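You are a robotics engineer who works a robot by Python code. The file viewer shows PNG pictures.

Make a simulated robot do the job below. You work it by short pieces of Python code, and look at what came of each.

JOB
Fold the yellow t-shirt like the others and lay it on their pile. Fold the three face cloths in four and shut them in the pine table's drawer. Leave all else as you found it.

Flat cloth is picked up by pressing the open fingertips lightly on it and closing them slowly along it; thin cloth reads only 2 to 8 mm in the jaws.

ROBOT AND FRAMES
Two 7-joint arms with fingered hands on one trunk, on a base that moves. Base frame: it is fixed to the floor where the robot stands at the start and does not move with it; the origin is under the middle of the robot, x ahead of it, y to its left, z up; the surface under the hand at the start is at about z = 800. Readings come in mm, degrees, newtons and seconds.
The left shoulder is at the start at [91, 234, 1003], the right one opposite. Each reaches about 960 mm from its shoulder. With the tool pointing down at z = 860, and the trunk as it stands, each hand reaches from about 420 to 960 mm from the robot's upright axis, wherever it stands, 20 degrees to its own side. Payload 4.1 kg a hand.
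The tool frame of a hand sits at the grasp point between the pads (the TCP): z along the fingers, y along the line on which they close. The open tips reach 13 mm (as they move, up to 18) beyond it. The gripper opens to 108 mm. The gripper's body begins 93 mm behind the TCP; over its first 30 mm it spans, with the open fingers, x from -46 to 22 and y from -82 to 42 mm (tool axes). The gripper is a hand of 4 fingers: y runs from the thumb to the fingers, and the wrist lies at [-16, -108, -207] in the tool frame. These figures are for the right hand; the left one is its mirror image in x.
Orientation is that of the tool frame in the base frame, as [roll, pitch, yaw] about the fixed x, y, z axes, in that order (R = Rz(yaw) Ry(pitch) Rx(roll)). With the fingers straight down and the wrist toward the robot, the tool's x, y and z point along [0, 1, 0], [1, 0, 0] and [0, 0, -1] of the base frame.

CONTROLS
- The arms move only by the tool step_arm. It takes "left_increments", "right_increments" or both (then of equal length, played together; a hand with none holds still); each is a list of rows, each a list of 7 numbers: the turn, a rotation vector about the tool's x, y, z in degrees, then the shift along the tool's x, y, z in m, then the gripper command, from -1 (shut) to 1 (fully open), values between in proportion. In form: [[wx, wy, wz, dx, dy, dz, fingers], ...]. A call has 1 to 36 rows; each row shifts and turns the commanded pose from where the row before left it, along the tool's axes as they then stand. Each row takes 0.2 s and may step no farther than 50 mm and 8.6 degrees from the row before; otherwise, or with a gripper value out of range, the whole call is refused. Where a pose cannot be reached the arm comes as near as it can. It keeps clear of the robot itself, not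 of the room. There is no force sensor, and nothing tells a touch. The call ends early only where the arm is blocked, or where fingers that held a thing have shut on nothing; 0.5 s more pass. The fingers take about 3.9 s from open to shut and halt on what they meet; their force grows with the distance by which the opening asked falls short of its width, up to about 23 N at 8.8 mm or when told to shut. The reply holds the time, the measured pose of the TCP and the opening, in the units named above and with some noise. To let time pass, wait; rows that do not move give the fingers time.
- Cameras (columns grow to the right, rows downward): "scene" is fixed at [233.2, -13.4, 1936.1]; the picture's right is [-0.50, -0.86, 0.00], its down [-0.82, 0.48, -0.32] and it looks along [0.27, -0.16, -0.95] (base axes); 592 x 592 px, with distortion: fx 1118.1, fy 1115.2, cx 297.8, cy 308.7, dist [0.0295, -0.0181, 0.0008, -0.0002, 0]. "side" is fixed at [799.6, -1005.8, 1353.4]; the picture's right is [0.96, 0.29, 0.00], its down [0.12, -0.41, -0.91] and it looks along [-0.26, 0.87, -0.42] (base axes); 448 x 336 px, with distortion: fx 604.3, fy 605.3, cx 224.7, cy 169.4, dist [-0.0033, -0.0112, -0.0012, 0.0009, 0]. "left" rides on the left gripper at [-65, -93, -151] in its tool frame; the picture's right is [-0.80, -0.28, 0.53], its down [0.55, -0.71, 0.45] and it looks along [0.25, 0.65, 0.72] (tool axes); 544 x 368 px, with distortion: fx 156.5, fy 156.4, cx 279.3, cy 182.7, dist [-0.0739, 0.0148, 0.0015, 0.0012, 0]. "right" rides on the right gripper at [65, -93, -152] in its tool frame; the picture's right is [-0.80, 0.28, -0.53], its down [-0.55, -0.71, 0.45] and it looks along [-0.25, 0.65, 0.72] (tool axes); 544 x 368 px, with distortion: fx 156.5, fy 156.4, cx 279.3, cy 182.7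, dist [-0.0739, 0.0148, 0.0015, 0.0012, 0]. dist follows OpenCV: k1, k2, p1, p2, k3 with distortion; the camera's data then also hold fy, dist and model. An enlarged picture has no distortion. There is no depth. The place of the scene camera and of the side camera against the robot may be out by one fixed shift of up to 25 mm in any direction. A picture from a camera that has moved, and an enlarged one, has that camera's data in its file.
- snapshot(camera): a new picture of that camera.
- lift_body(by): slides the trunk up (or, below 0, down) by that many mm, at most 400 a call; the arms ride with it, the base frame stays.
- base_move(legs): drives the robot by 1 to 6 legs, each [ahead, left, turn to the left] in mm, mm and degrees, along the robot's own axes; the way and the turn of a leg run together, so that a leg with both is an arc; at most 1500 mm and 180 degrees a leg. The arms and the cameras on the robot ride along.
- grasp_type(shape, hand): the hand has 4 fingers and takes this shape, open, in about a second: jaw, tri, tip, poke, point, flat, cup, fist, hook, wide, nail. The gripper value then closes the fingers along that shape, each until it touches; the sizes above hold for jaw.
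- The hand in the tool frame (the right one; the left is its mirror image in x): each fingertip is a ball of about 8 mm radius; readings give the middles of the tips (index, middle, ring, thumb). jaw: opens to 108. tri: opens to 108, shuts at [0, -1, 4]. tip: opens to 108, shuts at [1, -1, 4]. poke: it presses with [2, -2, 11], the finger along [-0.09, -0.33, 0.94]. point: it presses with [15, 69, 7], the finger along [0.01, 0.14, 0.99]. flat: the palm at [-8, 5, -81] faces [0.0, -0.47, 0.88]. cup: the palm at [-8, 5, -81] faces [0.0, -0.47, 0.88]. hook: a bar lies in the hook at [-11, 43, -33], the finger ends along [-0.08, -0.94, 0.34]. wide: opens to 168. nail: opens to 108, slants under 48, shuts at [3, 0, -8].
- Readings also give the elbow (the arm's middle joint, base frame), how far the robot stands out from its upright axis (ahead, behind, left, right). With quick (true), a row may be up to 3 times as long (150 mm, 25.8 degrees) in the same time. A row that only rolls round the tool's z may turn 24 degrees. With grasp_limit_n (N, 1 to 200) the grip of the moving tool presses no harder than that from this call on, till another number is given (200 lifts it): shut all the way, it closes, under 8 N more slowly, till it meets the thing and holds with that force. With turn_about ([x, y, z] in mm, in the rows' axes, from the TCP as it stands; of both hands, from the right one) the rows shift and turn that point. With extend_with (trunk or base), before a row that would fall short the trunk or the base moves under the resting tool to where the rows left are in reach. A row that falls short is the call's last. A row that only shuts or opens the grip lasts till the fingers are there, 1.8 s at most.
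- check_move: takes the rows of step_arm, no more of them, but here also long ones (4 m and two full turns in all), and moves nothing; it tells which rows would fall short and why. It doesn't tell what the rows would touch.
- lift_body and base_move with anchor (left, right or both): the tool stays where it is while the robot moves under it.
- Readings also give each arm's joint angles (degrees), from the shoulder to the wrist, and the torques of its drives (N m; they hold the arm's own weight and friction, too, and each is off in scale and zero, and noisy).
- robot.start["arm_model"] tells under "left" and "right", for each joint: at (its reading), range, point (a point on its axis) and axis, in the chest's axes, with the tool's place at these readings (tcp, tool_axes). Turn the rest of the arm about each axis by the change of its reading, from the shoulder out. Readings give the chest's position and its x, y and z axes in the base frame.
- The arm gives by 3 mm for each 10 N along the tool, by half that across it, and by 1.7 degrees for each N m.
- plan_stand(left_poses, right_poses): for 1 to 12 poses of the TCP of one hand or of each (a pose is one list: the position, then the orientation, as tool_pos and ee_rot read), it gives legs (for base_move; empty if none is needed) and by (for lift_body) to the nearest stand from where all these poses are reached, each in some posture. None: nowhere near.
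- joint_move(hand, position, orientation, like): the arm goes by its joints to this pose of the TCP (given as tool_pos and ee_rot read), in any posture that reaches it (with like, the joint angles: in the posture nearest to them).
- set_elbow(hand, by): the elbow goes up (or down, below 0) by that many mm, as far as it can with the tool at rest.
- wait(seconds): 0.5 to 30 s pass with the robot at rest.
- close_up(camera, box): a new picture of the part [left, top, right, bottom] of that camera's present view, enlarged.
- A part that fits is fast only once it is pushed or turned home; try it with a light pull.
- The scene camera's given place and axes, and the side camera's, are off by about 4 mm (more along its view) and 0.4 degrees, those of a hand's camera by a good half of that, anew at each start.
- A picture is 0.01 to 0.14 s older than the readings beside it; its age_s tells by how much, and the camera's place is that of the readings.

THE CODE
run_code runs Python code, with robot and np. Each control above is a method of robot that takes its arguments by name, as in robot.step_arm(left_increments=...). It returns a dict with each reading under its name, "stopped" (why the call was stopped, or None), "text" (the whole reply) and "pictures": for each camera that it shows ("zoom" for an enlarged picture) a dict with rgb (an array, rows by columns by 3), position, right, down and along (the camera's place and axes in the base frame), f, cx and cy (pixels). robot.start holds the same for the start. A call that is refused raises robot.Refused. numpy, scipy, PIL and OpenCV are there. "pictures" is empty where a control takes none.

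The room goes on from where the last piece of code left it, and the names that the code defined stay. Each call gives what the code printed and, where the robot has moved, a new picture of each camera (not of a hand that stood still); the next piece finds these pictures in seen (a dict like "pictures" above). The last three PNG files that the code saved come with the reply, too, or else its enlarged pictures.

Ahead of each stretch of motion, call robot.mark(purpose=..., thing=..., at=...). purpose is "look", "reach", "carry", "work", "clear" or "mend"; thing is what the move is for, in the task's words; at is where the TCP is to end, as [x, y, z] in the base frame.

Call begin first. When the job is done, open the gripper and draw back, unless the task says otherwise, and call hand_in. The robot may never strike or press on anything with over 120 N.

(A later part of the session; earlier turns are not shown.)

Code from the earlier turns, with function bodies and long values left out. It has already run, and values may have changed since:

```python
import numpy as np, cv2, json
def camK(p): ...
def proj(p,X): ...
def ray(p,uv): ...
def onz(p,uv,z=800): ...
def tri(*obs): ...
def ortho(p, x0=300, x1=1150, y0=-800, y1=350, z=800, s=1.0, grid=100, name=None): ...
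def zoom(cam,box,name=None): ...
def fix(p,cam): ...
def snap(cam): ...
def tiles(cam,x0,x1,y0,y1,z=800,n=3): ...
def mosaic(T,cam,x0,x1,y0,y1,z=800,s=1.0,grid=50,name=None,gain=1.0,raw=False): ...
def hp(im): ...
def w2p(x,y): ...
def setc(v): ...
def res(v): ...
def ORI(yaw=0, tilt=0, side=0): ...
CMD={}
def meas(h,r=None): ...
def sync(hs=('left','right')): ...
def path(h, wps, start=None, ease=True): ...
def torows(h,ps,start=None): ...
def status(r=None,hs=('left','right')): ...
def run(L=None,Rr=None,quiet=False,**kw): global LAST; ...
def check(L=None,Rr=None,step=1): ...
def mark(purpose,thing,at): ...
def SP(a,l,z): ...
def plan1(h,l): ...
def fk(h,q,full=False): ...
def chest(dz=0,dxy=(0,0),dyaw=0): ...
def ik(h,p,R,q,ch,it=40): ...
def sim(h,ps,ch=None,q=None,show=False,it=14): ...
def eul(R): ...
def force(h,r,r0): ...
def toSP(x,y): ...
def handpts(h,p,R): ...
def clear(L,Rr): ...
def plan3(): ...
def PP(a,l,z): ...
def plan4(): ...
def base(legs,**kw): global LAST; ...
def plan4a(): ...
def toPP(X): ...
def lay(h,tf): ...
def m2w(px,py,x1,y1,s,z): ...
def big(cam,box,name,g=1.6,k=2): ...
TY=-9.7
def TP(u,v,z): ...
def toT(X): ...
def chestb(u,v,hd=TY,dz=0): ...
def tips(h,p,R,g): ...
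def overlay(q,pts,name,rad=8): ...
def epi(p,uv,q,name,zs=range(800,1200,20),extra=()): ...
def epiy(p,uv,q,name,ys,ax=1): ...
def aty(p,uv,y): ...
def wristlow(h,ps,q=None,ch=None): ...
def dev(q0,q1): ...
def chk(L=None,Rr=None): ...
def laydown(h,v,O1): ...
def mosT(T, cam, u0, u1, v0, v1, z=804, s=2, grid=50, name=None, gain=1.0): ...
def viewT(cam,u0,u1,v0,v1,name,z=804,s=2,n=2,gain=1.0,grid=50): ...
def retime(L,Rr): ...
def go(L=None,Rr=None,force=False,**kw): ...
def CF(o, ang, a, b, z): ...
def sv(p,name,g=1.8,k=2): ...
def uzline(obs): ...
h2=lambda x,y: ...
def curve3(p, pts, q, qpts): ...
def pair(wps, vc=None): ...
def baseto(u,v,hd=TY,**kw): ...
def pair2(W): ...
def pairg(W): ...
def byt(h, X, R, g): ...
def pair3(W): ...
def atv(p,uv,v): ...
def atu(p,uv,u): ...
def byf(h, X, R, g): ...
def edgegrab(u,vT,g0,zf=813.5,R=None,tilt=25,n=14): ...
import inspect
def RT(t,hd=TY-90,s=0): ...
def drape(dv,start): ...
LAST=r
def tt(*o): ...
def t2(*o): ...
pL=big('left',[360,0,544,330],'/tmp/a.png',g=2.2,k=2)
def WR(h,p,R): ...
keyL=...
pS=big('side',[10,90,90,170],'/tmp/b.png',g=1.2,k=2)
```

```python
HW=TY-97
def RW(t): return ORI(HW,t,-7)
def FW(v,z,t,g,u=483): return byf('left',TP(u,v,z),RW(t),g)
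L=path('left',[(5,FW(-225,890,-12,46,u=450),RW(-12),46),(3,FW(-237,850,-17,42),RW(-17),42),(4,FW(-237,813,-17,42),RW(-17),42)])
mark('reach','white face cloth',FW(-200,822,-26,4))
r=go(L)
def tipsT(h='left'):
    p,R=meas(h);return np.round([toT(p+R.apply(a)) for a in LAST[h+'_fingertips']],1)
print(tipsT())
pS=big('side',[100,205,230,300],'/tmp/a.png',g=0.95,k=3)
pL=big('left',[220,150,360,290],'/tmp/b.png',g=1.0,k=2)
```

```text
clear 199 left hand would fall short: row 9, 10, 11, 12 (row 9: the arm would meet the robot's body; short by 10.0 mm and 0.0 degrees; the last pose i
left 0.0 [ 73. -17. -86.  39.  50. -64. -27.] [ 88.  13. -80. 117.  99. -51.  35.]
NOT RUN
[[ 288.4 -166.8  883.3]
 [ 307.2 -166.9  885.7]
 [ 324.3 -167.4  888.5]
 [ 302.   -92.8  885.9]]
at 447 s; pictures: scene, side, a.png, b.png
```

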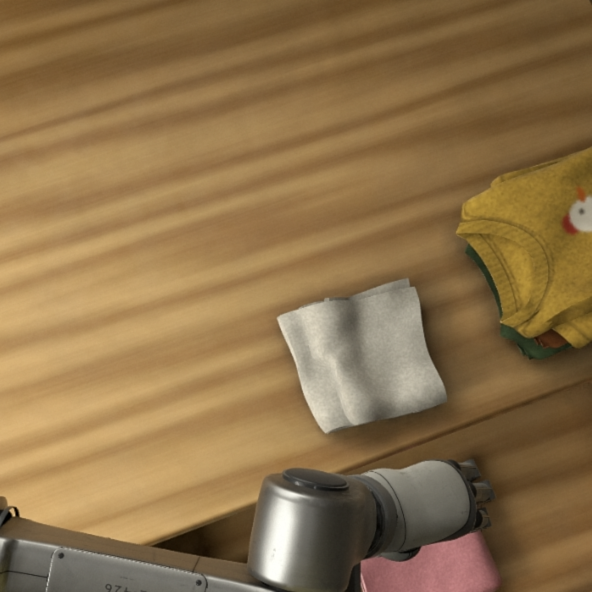

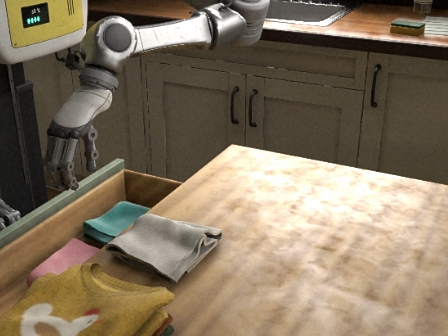

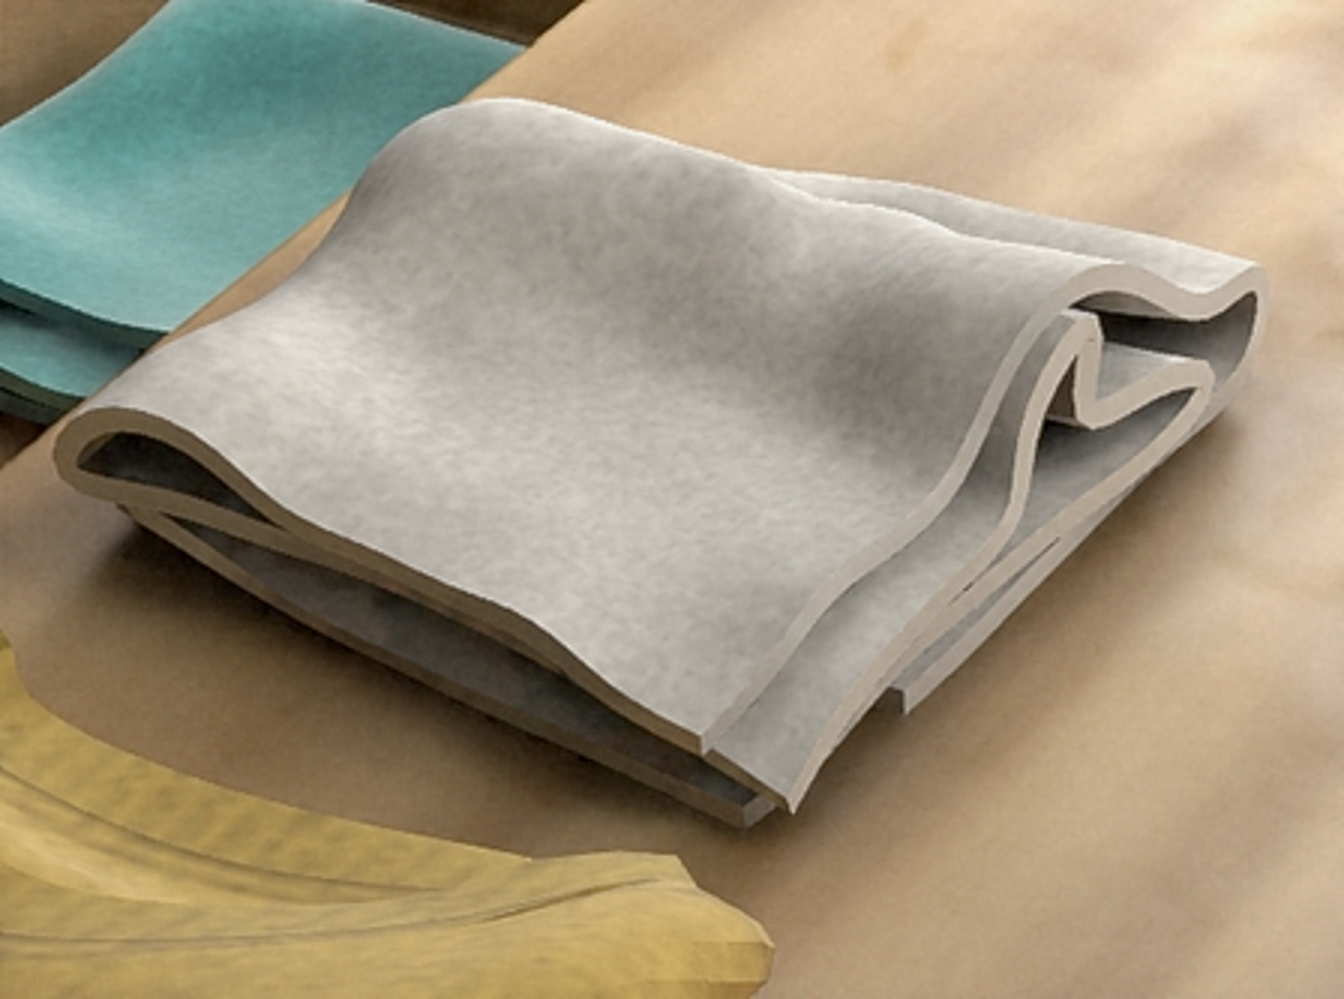

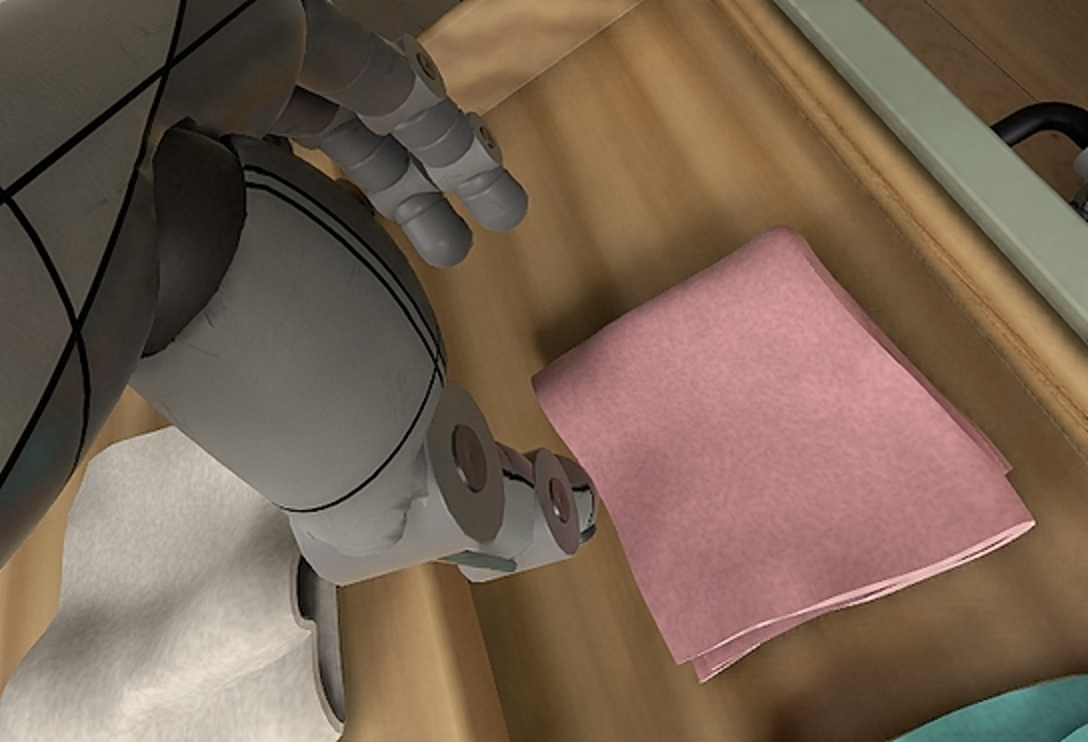

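```python
keepR=list(CMD['right']);keepL=list(CMD['left'])
ch=chestb(-43,96,TY-24)
q,e,a,elb,wr=ik('left',*CMD['left'][:2],LAST['left_joint angles'],ch,40);print(np.round(q),e,a)
s_=sim('left',L,ch=ch,q=q);print(s_)
if s_[0]<1 and s_[1][1]>0:
    mark('reach','white face cloth',FW(-200,822,-26,4))
    r=base([[0,0,-24]],anchor='both');status()
    print(np.round(CMD['right'][0]-keepR[0],1),np.round(CMD['left'][0]-keepL[0],1),LAST['chest position'])
    L=path('left',[(5,FW(-225,890,-12,46,u=450),RW(-12),46),(3,FW(-237,850,-17,42),RW(-17),42),(4,FW(-237,813,-17,42),RW(-17),42)])
    r=go(L)
    print(tipsT())
    pS=big('side',[100,205,230,300],'/tmp/a.png',g=0.95,k=3)
    pL=big('left',[220,150,360,290],'/tmp/b.png',g=1.0,k=2)
```

```text
[ 61.  36. -85. 135.  32. -64.  52.] 1.5631940186722204e-13 1.6529908602396686e-14
(np.float64(0.0), array([ 63.,  24., -85.,  83.,  37., -62.,   3.]), array([ 80.,  38., -83., 133.,  89., -51.,  50.]), np.float64(14.0))
base [-25.7 102.2 -10.1] -> [-30.8, 101.1, -34.2] None
left pos [ 271.6 -178.5  889.1] err [0. 0. 0.] roterr [0. 0. 0.] gap 57.6 q [59.9, 36.2, -84.5, 136.1, 31.7, -65.6, 51.4] elb [528.0, 184.0, 1079.0]
right pos [ 114.5 -145.5  712.5] err [0. 0. 0.] roterr [0. 0. 0.] gap 0.0 q [-1.9, 43.1, -85.4, 86.0, -120.4, -82.3, 143.1] elb [-246.0, -329.0, 915.0]
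t 452.1 stopped None
[ 0.4 -0.2 -2.5] [-2.2  0.2 -0.9] [-25.5, 97.9, 1216.0]
clear 198 every row is in reach
left 0.0 [ 62.  24. -86.  84.  36. -63.   4.] [ 80.  38. -83. 133.  88. -52.  49.]
left pos [ 444.4 -290.2  824.9] err [ 0.1 -0.5 -0.4] roterr [-0.1  0.  -0.1] gap 42.7 q [74.8, 24.8, -83.7, 85.0, 84.1, -55.6, 4.1] elb [513.0, 74.0, 1145.0]
t 455.0 stopped None
[[ 475.3 -237.2  813.8]
 [ 493.2 -238.4  811.4]
 [ 511.4 -240.9  813. ]
 [ 491.6 -183.1  830. ]]
at 455 s; pictures: scene, left, side, a.png, b.png
```

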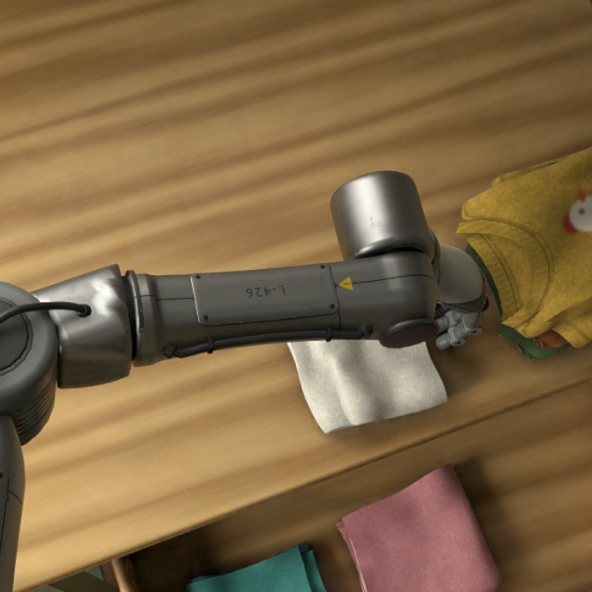

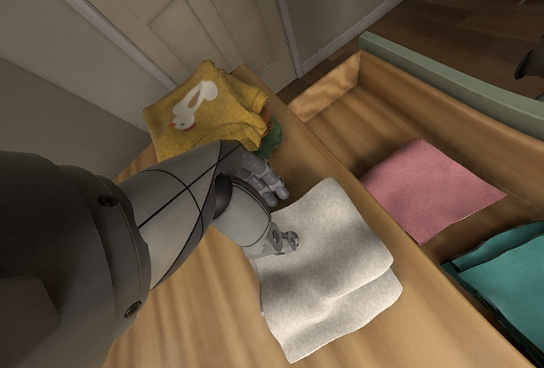

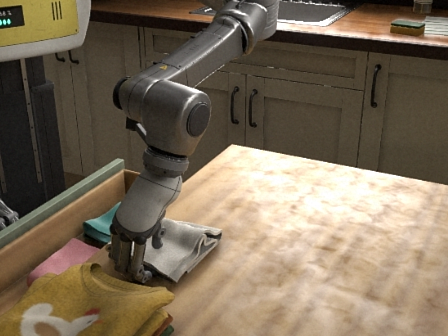

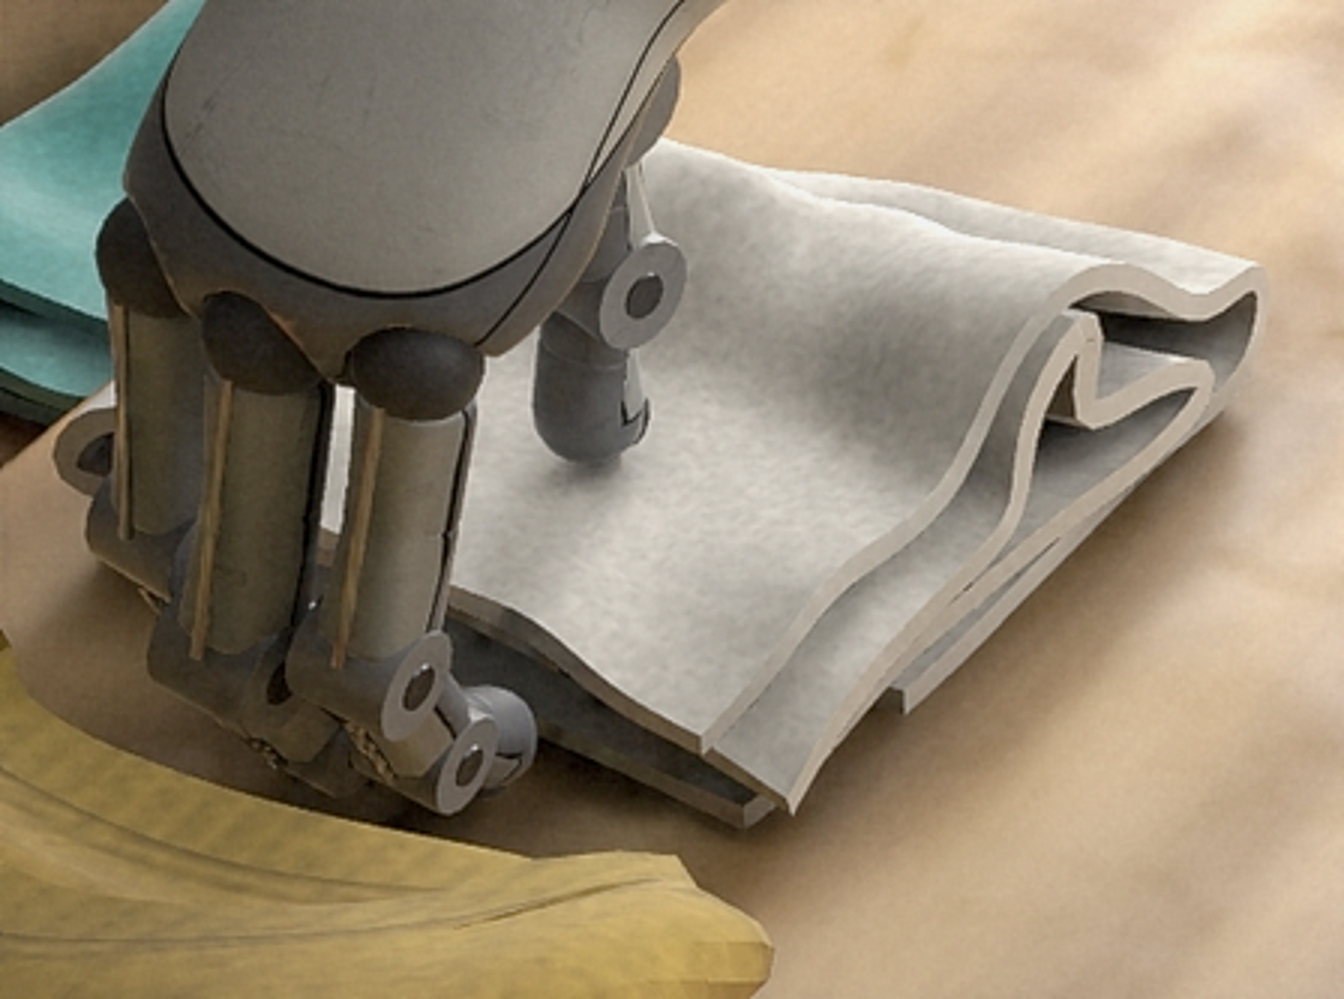

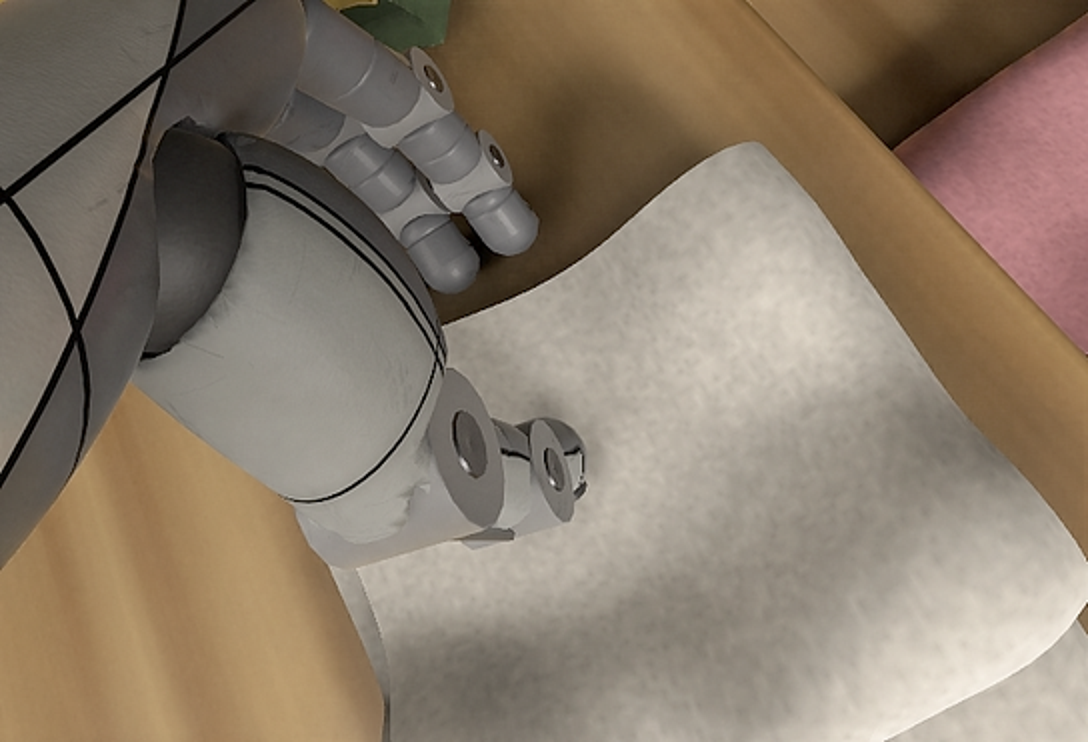

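```python
L=path('left',[(2,FW(-226,812.6,-17,36),RW(-17),36),(3,FW(-214,815.5,-19,28),RW(-19),28),(3,FW(-201,818.5,-21,20),RW(-21),20)])
r=go(L)
print(tipsT())
pS=big('side',[100,205,230,300],'/tmp/a.png',g=0.95,k=3)
pL=big('left',[220,150,360,290],'/tmp/b.png',g=1.0,k=2)
```

```text
clear 332 every row is in reach
left 0.0 [ 74.  25. -85.  85.  84. -59.   4.] [ 76.  26. -84.  87.  85. -55.   6.]
left pos [ 447.3 -265.1  828.6] err [ 0.2 -0.2 -0.1] roterr [ 0.1  0.1 -0.1] gap 19.3 q [75.5, 26.7, -84.6, 88.0, 84.4, -58.9, 5.9] elb [519.0, 83.0, 1153.0]
t 457.1 stopped None
[[ 476.3 -198.6  821. ]
 [ 493.2 -200.8  817.6]
 [ 511.7 -197.5  820.8]
 [ 486.9 -171.6  832.6]]
at 457 s; pictures: scene, left, side, a.png, b.png
```

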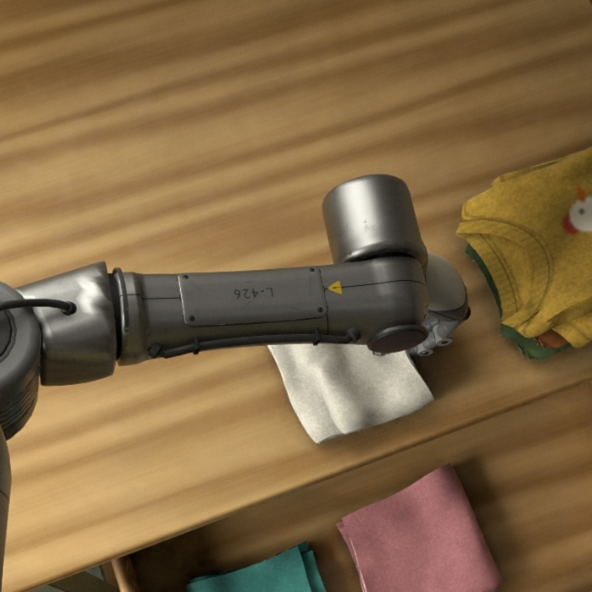

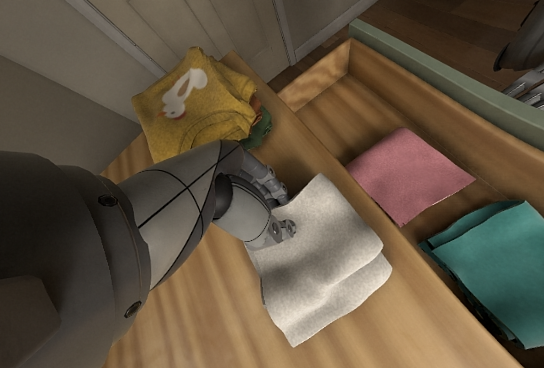

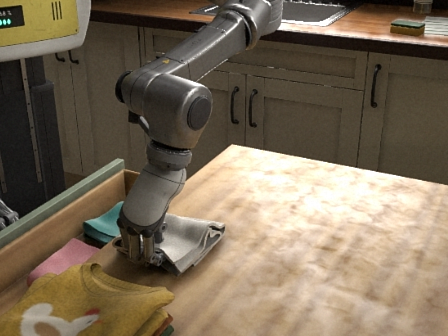

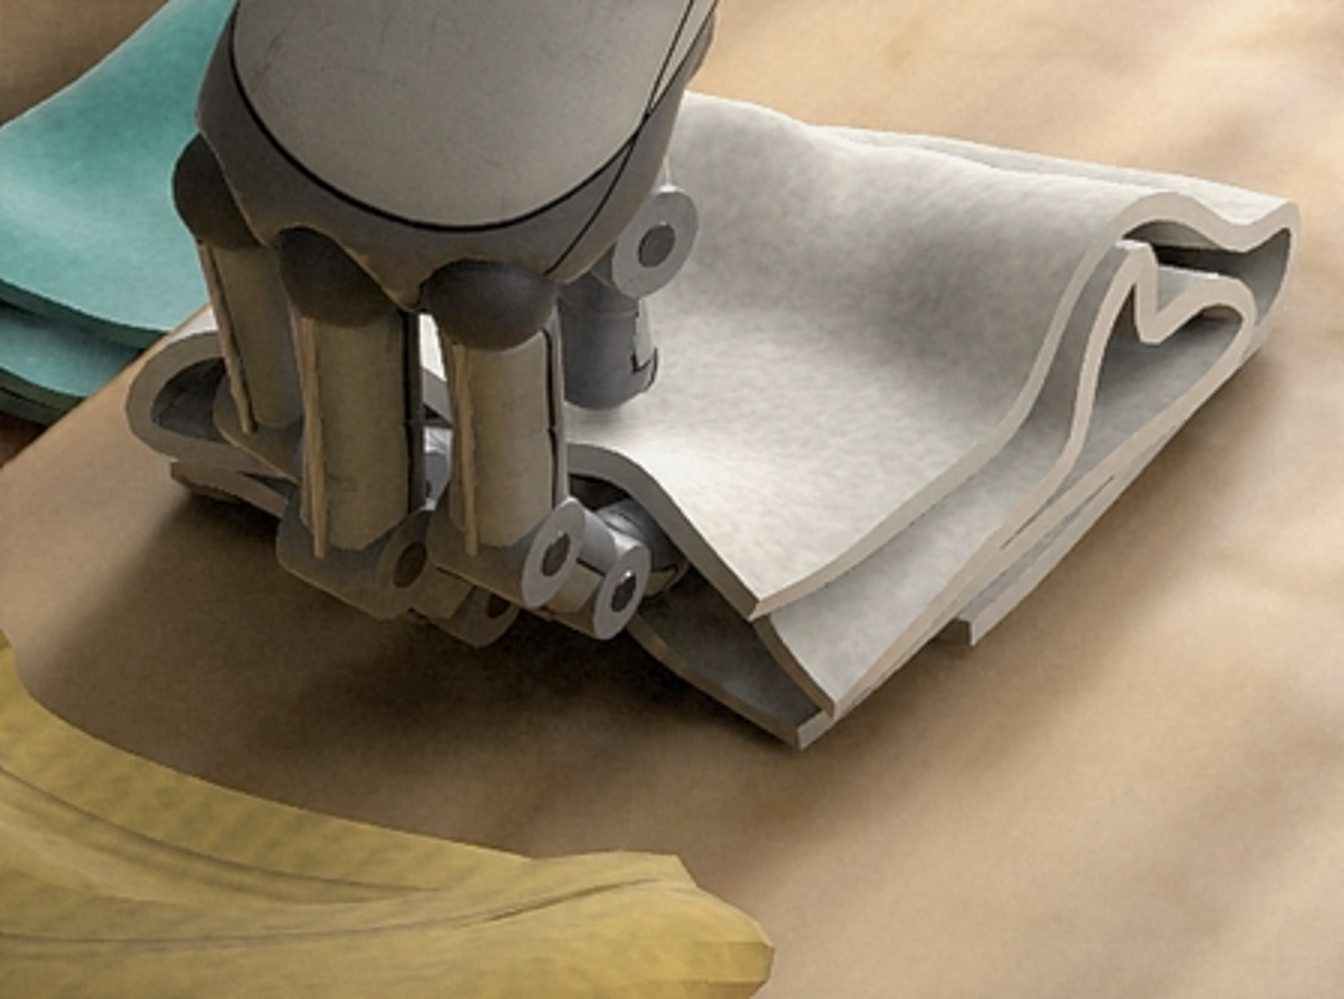

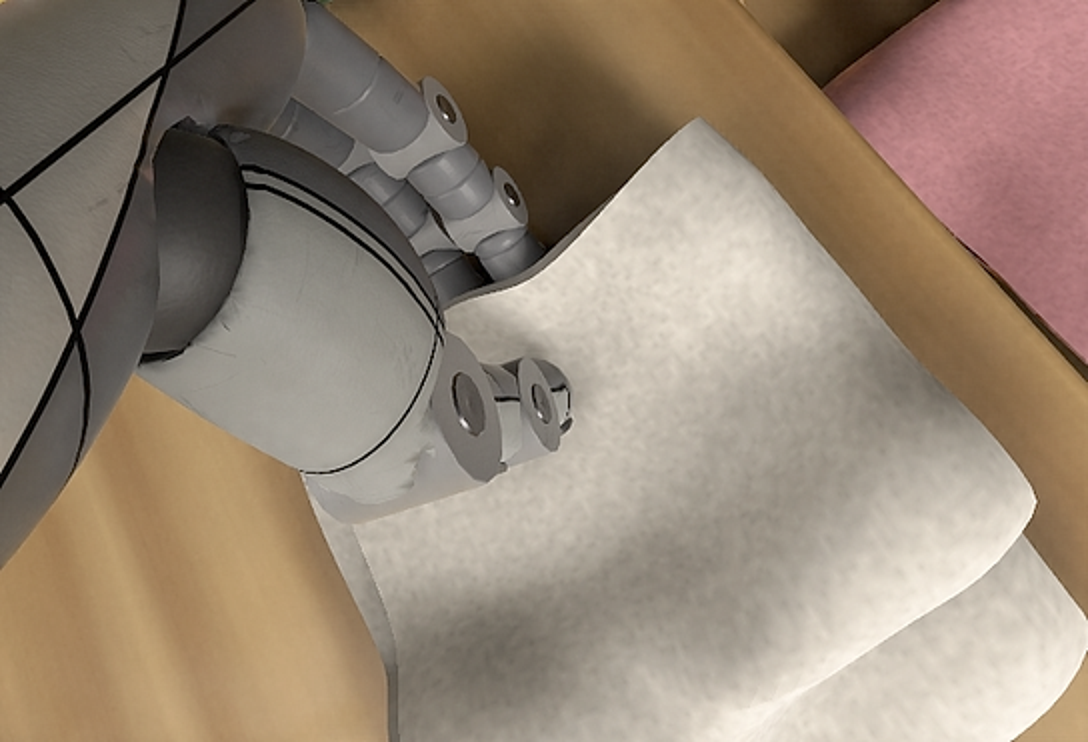

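```python
pS=big('side',[108,228,183,284],'/tmp/a.png',g=1.7,k=3)
pL=big('left',[255,165,315,215],'/tmp/b.png',g=1.5,k=2)
pC=big('scene',[380,310,480,410],'/tmp/c.png',g=1.1,k=1)
T=tipsT()
print(np.round(proj(pS,[TP(*t) for t in T])),np.round(proj(pL,[TP(*t) for t in T])))
```

```text
[[ 649.  423.]
 [ 800.  516.]
 [1000.  518.]
 [ 908.  193.]] [[529. 533.]
 [370. 630.]
 [207. 782.]
 [566. 885.]]
at 457 s; pictures: a.png, b.png, c.png
```

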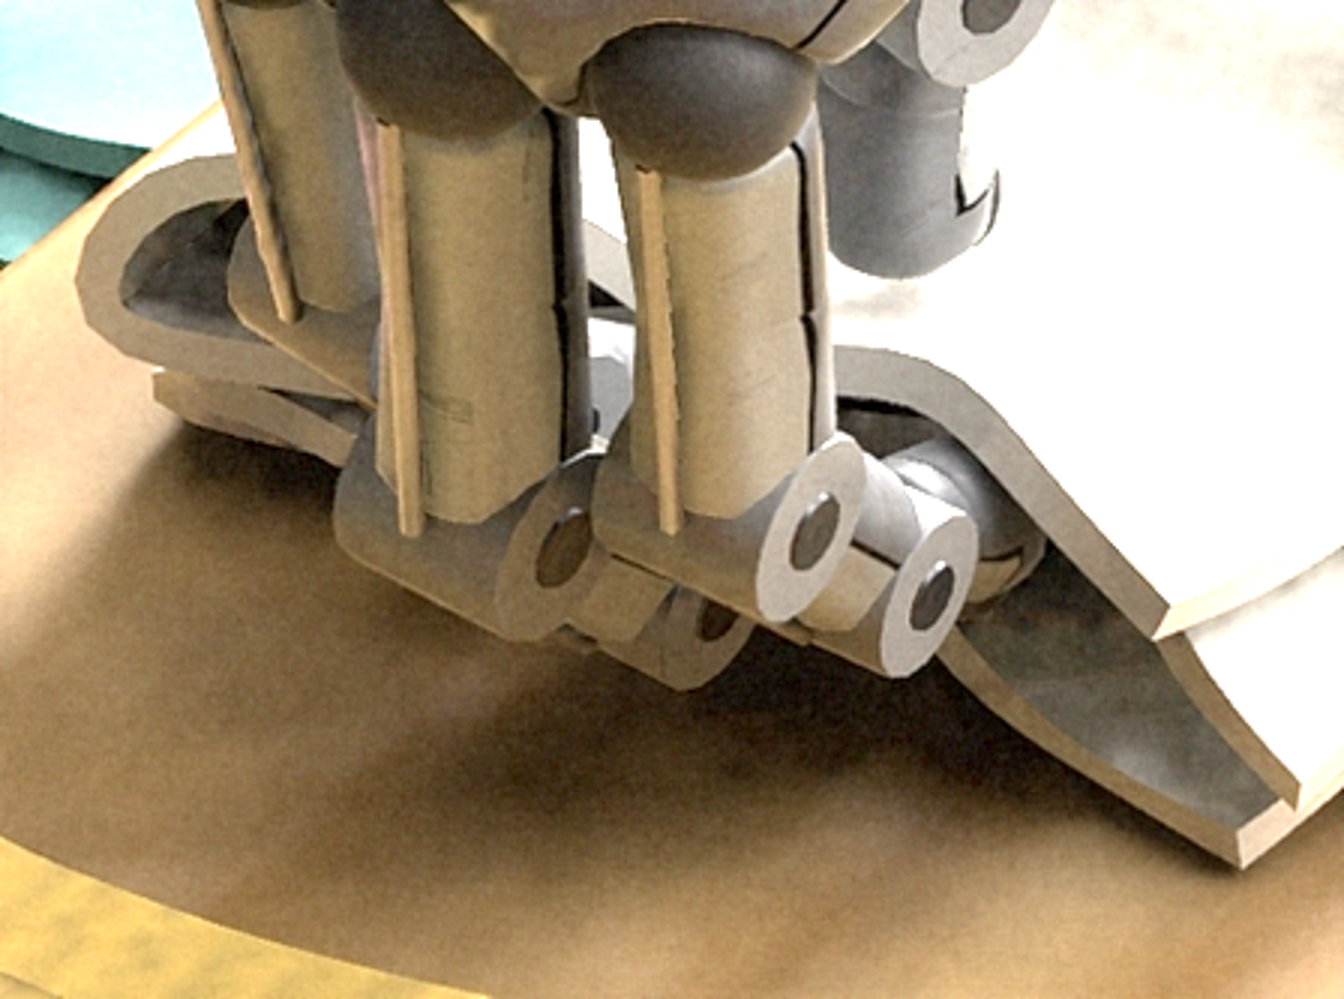

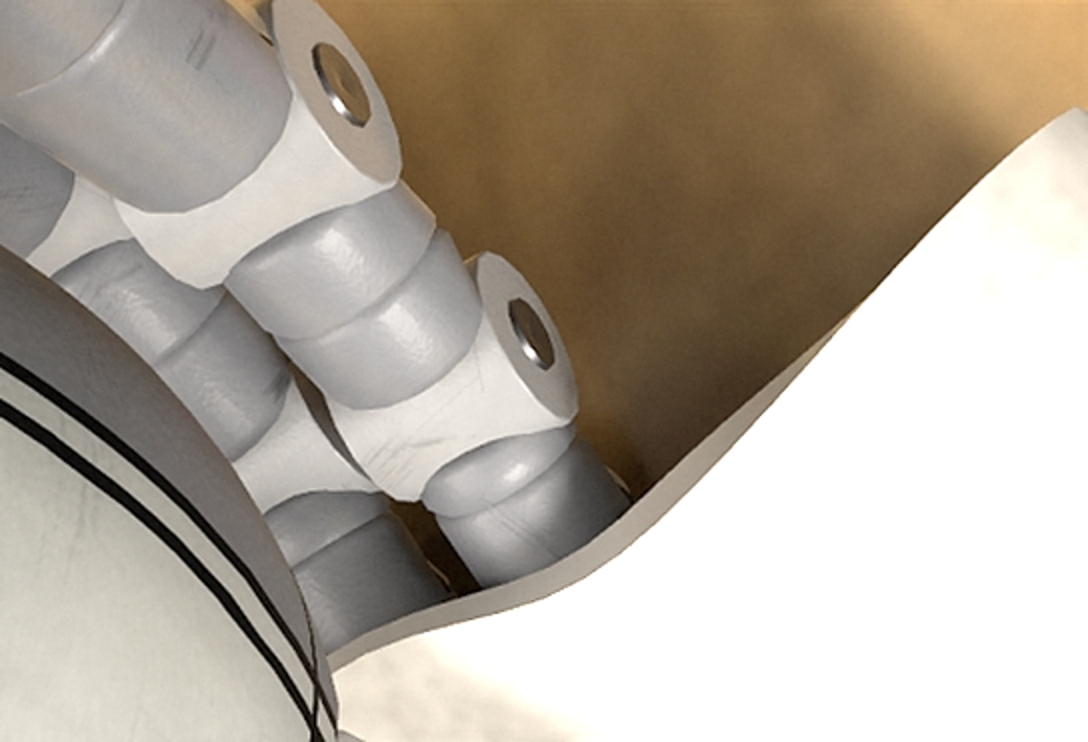

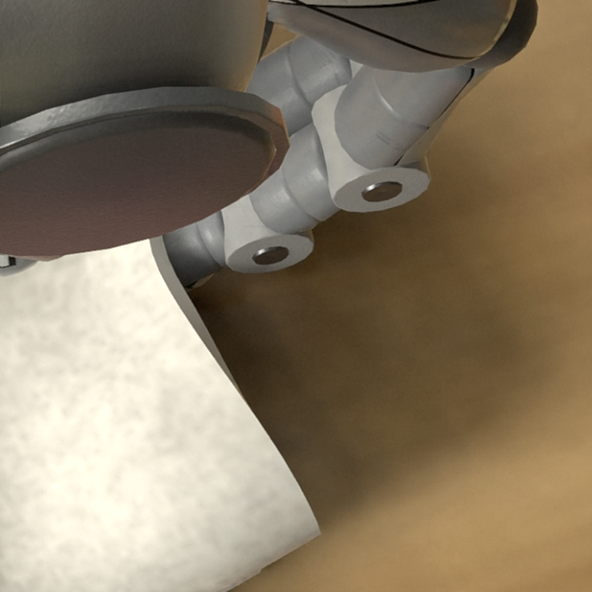

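```python
for nm,uv in (('L3 corner',(1243,868)),('L3',(1060,760)),('L3',(945,665)),('L3 near',(340,462)),('L3 near',(158,402))):
    print(nm,'z800',np.round(toT(onz(pS,uv,800)[0])),[np.round(atv(pS,uv,v)) for v in (-195,-202,-208)])
for nm,uv in (('L2 corner',(1298,808)),('L2',(1170,655)),('L2',(870,428)),('L2',(350,385)),('L2 loop',(130,335)),('L1',(870,372)),('L1',(605,262)),('L1 corner',(1160,622))):
    print(nm,[np.round(atv(pS,uv,v)) for v in (-190,-197,-204,-211)])
viewT('left',390,600,-260,-40,'/tmp/a.png',z=824,s=4,gain=0.9,grid=25);
```

```text
L3 corner z800 [ 541. -208.  800.] [array([ 533., -195.,  789.]), array([ 538., -202.,  795.]), array([ 541., -208.,  800.])]
L3 z800 [ 519. -201.  800.] [array([ 515., -195.,  795.]), array([ 520., -202.,  801.]), array([ 523., -208.,  806.])]
L3 z800 [ 502. -193.  800.] [array([ 504., -195.,  802.]), array([ 508., -202.,  807.]), array([ 512., -208.,  812.])]
L3 near z800 [ 436. -190.  800.] [array([ 440., -195.,  804.]), array([ 445., -202.,  810.]), array([ 450., -208.,  815.])]
L3 near z800 [ 415. -189.  800.] [array([ 420., -195.,  805.]), array([ 426., -202.,  811.]), array([ 430., -208.,  816.])]
L2 corner [array([ 536., -190.,  794.]), array([ 540., -197.,  799.]), array([ 545., -204.,  805.]), array([ 549., -211.,  810.])]
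L2 [array([ 524., -190.,  806.]), array([ 528., -197.,  811.]), array([ 532., -204.,  817.]), array([ 537., -211.,  822.])]
L2 [array([ 494., -190.,  821.]), array([ 498., -197.,  826.]), array([ 503., -204.,  831.]), array([ 508., -211.,  837.])]
L2 [array([ 438., -190.,  809.]), array([ 443., -197.,  815.]), array([ 448., -204.,  820.]), array([ 454., -211.,  826.])]
L2 loop [array([ 414., -190.,  808.]), array([ 419., -197.,  813.]), array([ 425., -204.,  819.]), array([ 430., -211.,  824.])]
L1 [array([ 494., -190.,  826.]), array([ 499., -197.,  832.]), array([ 504., -204.,  837.]), array([ 508., -211.,  842.])]
L1 [array([ 467., -190.,  830.]), array([ 472., -197.,  836.]), array([ 477., -204.,  841.]), array([ 482., -211.,  846.])]
L1 corner [array([ 523., -190.,  809.]), array([ 527., -197.,  814.]), array([ 532., -204.,  820.]), array([ 536., -211.,  826.])]
at 457 s; pictures: a.png
```

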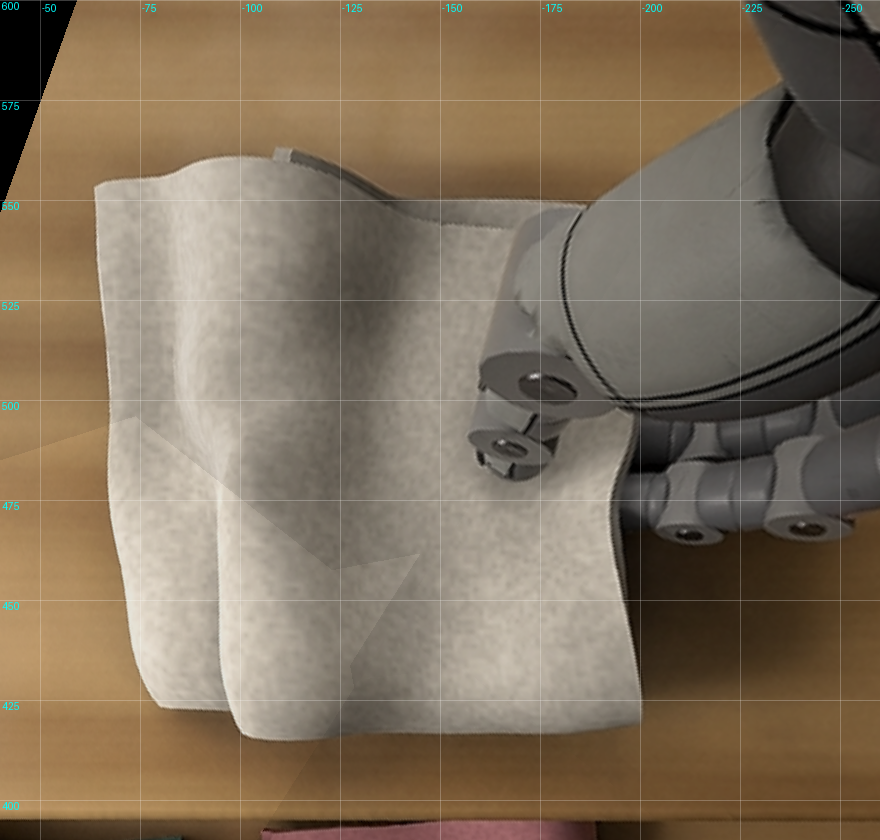

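```python
L=path('left',[(4,FW(-194,829,-40,22),RW(-40),22),(4,FW(-173,830,-40,24),RW(-40),24)])
r=go(L)
print(tipsT())
pS=big('side',[108,205,238,295],'/tmp/a.png',g=1.2,k=3)
pL=big('left',[230,150,350,270],'/tmp/b.png',g=1.0,k=2)
```

```text
clear 333 every row is in reach
left 0.0 [ 77.  16. -89.  73.  86. -76.   4.] [ 82.  25. -85.  85.  93. -62.   6.]
left pos [ 451.4 -239.7  846.3] err [0.3 0.1 0.4] roterr [-0.1 -0.1  0.1] gap 23.8 q [82.3, 20.2, -89.0, 80.5, 91.8, -74.8, 7.1] elb [497.0, 32.0, 1182.0]
t 459.4 stopped None
[[ 474.6 -171.7  832. ]
 [ 493.9 -172.2  830.2]
 [ 511.4 -176.8  830.8]
 [ 487.6 -142.9  856.8]]
at 460 s; pictures: scene, left, side, a.png, b.png
```

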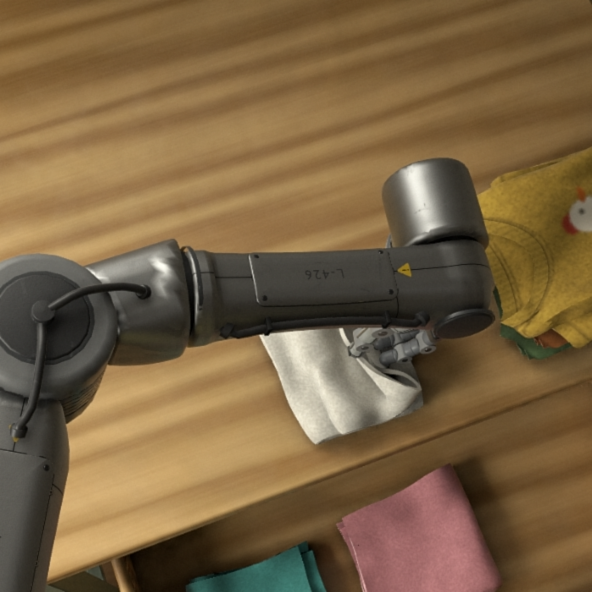

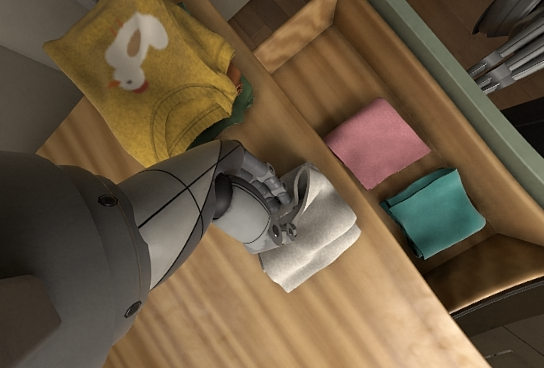

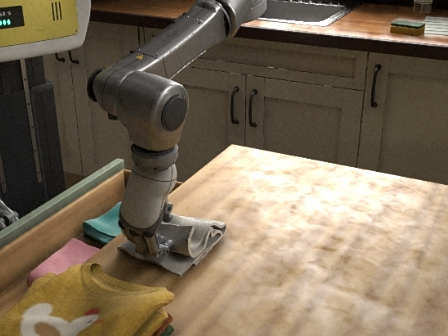

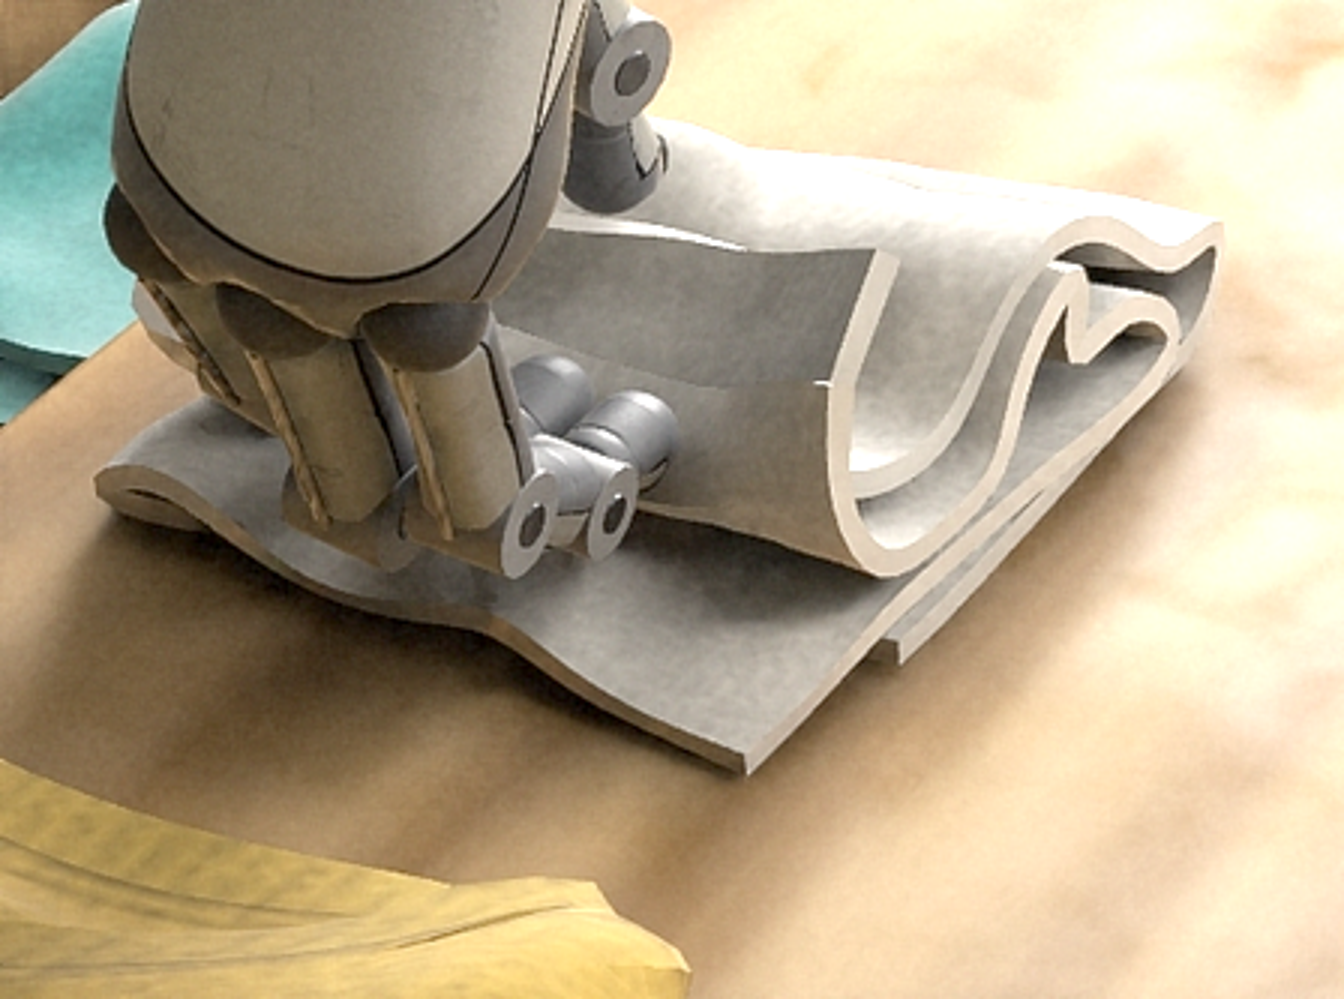

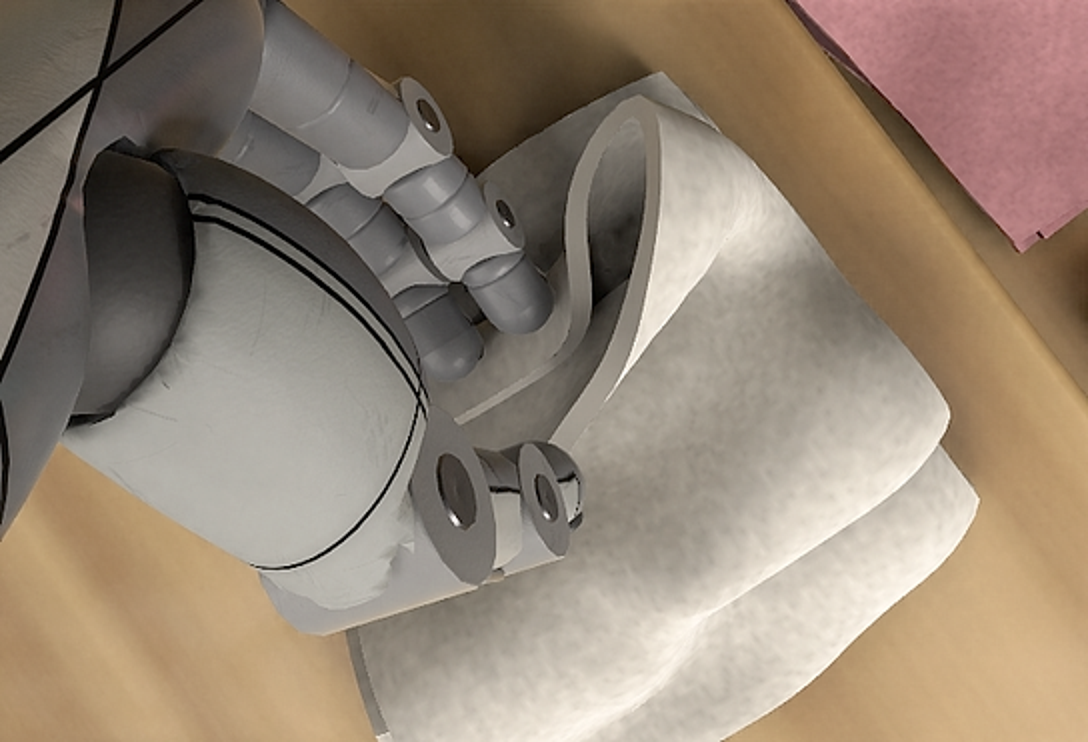

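```python
print('L2 edge',[np.round(atv(pS,(700,386),v)) for v in (-160,-165,-170)],'L1 edge',[np.round(atv(pS,(640,235),v)) for v in (-150,-155,-160)])
L=path('left',[(3,FW(-171,827,-26,30),RW(-26),30),(3,FW(-167,824,-11,17),RW(-11),17)])
r=go(L)
print(tipsT())
pS=big('side',[108,205,238,295],'/tmp/a.png',g=1.2,k=3)
pL=big('left',[230,150,350,270],'/tmp/b.png',g=1.0,k=2)
```

```text
L2 edge [array([ 511., -160.,  832.]), array([ 514., -165.,  836.]), array([ 517., -170.,  840.])] L1 edge [array([ 495., -150.,  850.]), array([ 498., -155.,  853.]), array([ 502., -160.,  857.])]
clear 329 every row is in reach
left 0.0 [ 71.  22. -88.  82.  80. -73.   6.] [ 81.  36. -83.  99.  91. -49.   8.]
left pos [ 453.3 -230.9  832.2] err [0.4 0.4 1.2] roterr [ 0.1 -0.1 -0.1] gap 17.8 q [70.9, 36.8, -83.8, 99.8, 79.3, -49.2, 7.0] elb [543.0, 153.0, 1148.0]
t 461.4 stopped None
[[ 476.  -161.8  829.1]
 [ 493.8 -164.5  827.5]
 [ 512.  -167.8  826.7]
 [ 484.7 -147.1  834.6]]
at 462 s; pictures: scene, left, side, a.png, b.png
```

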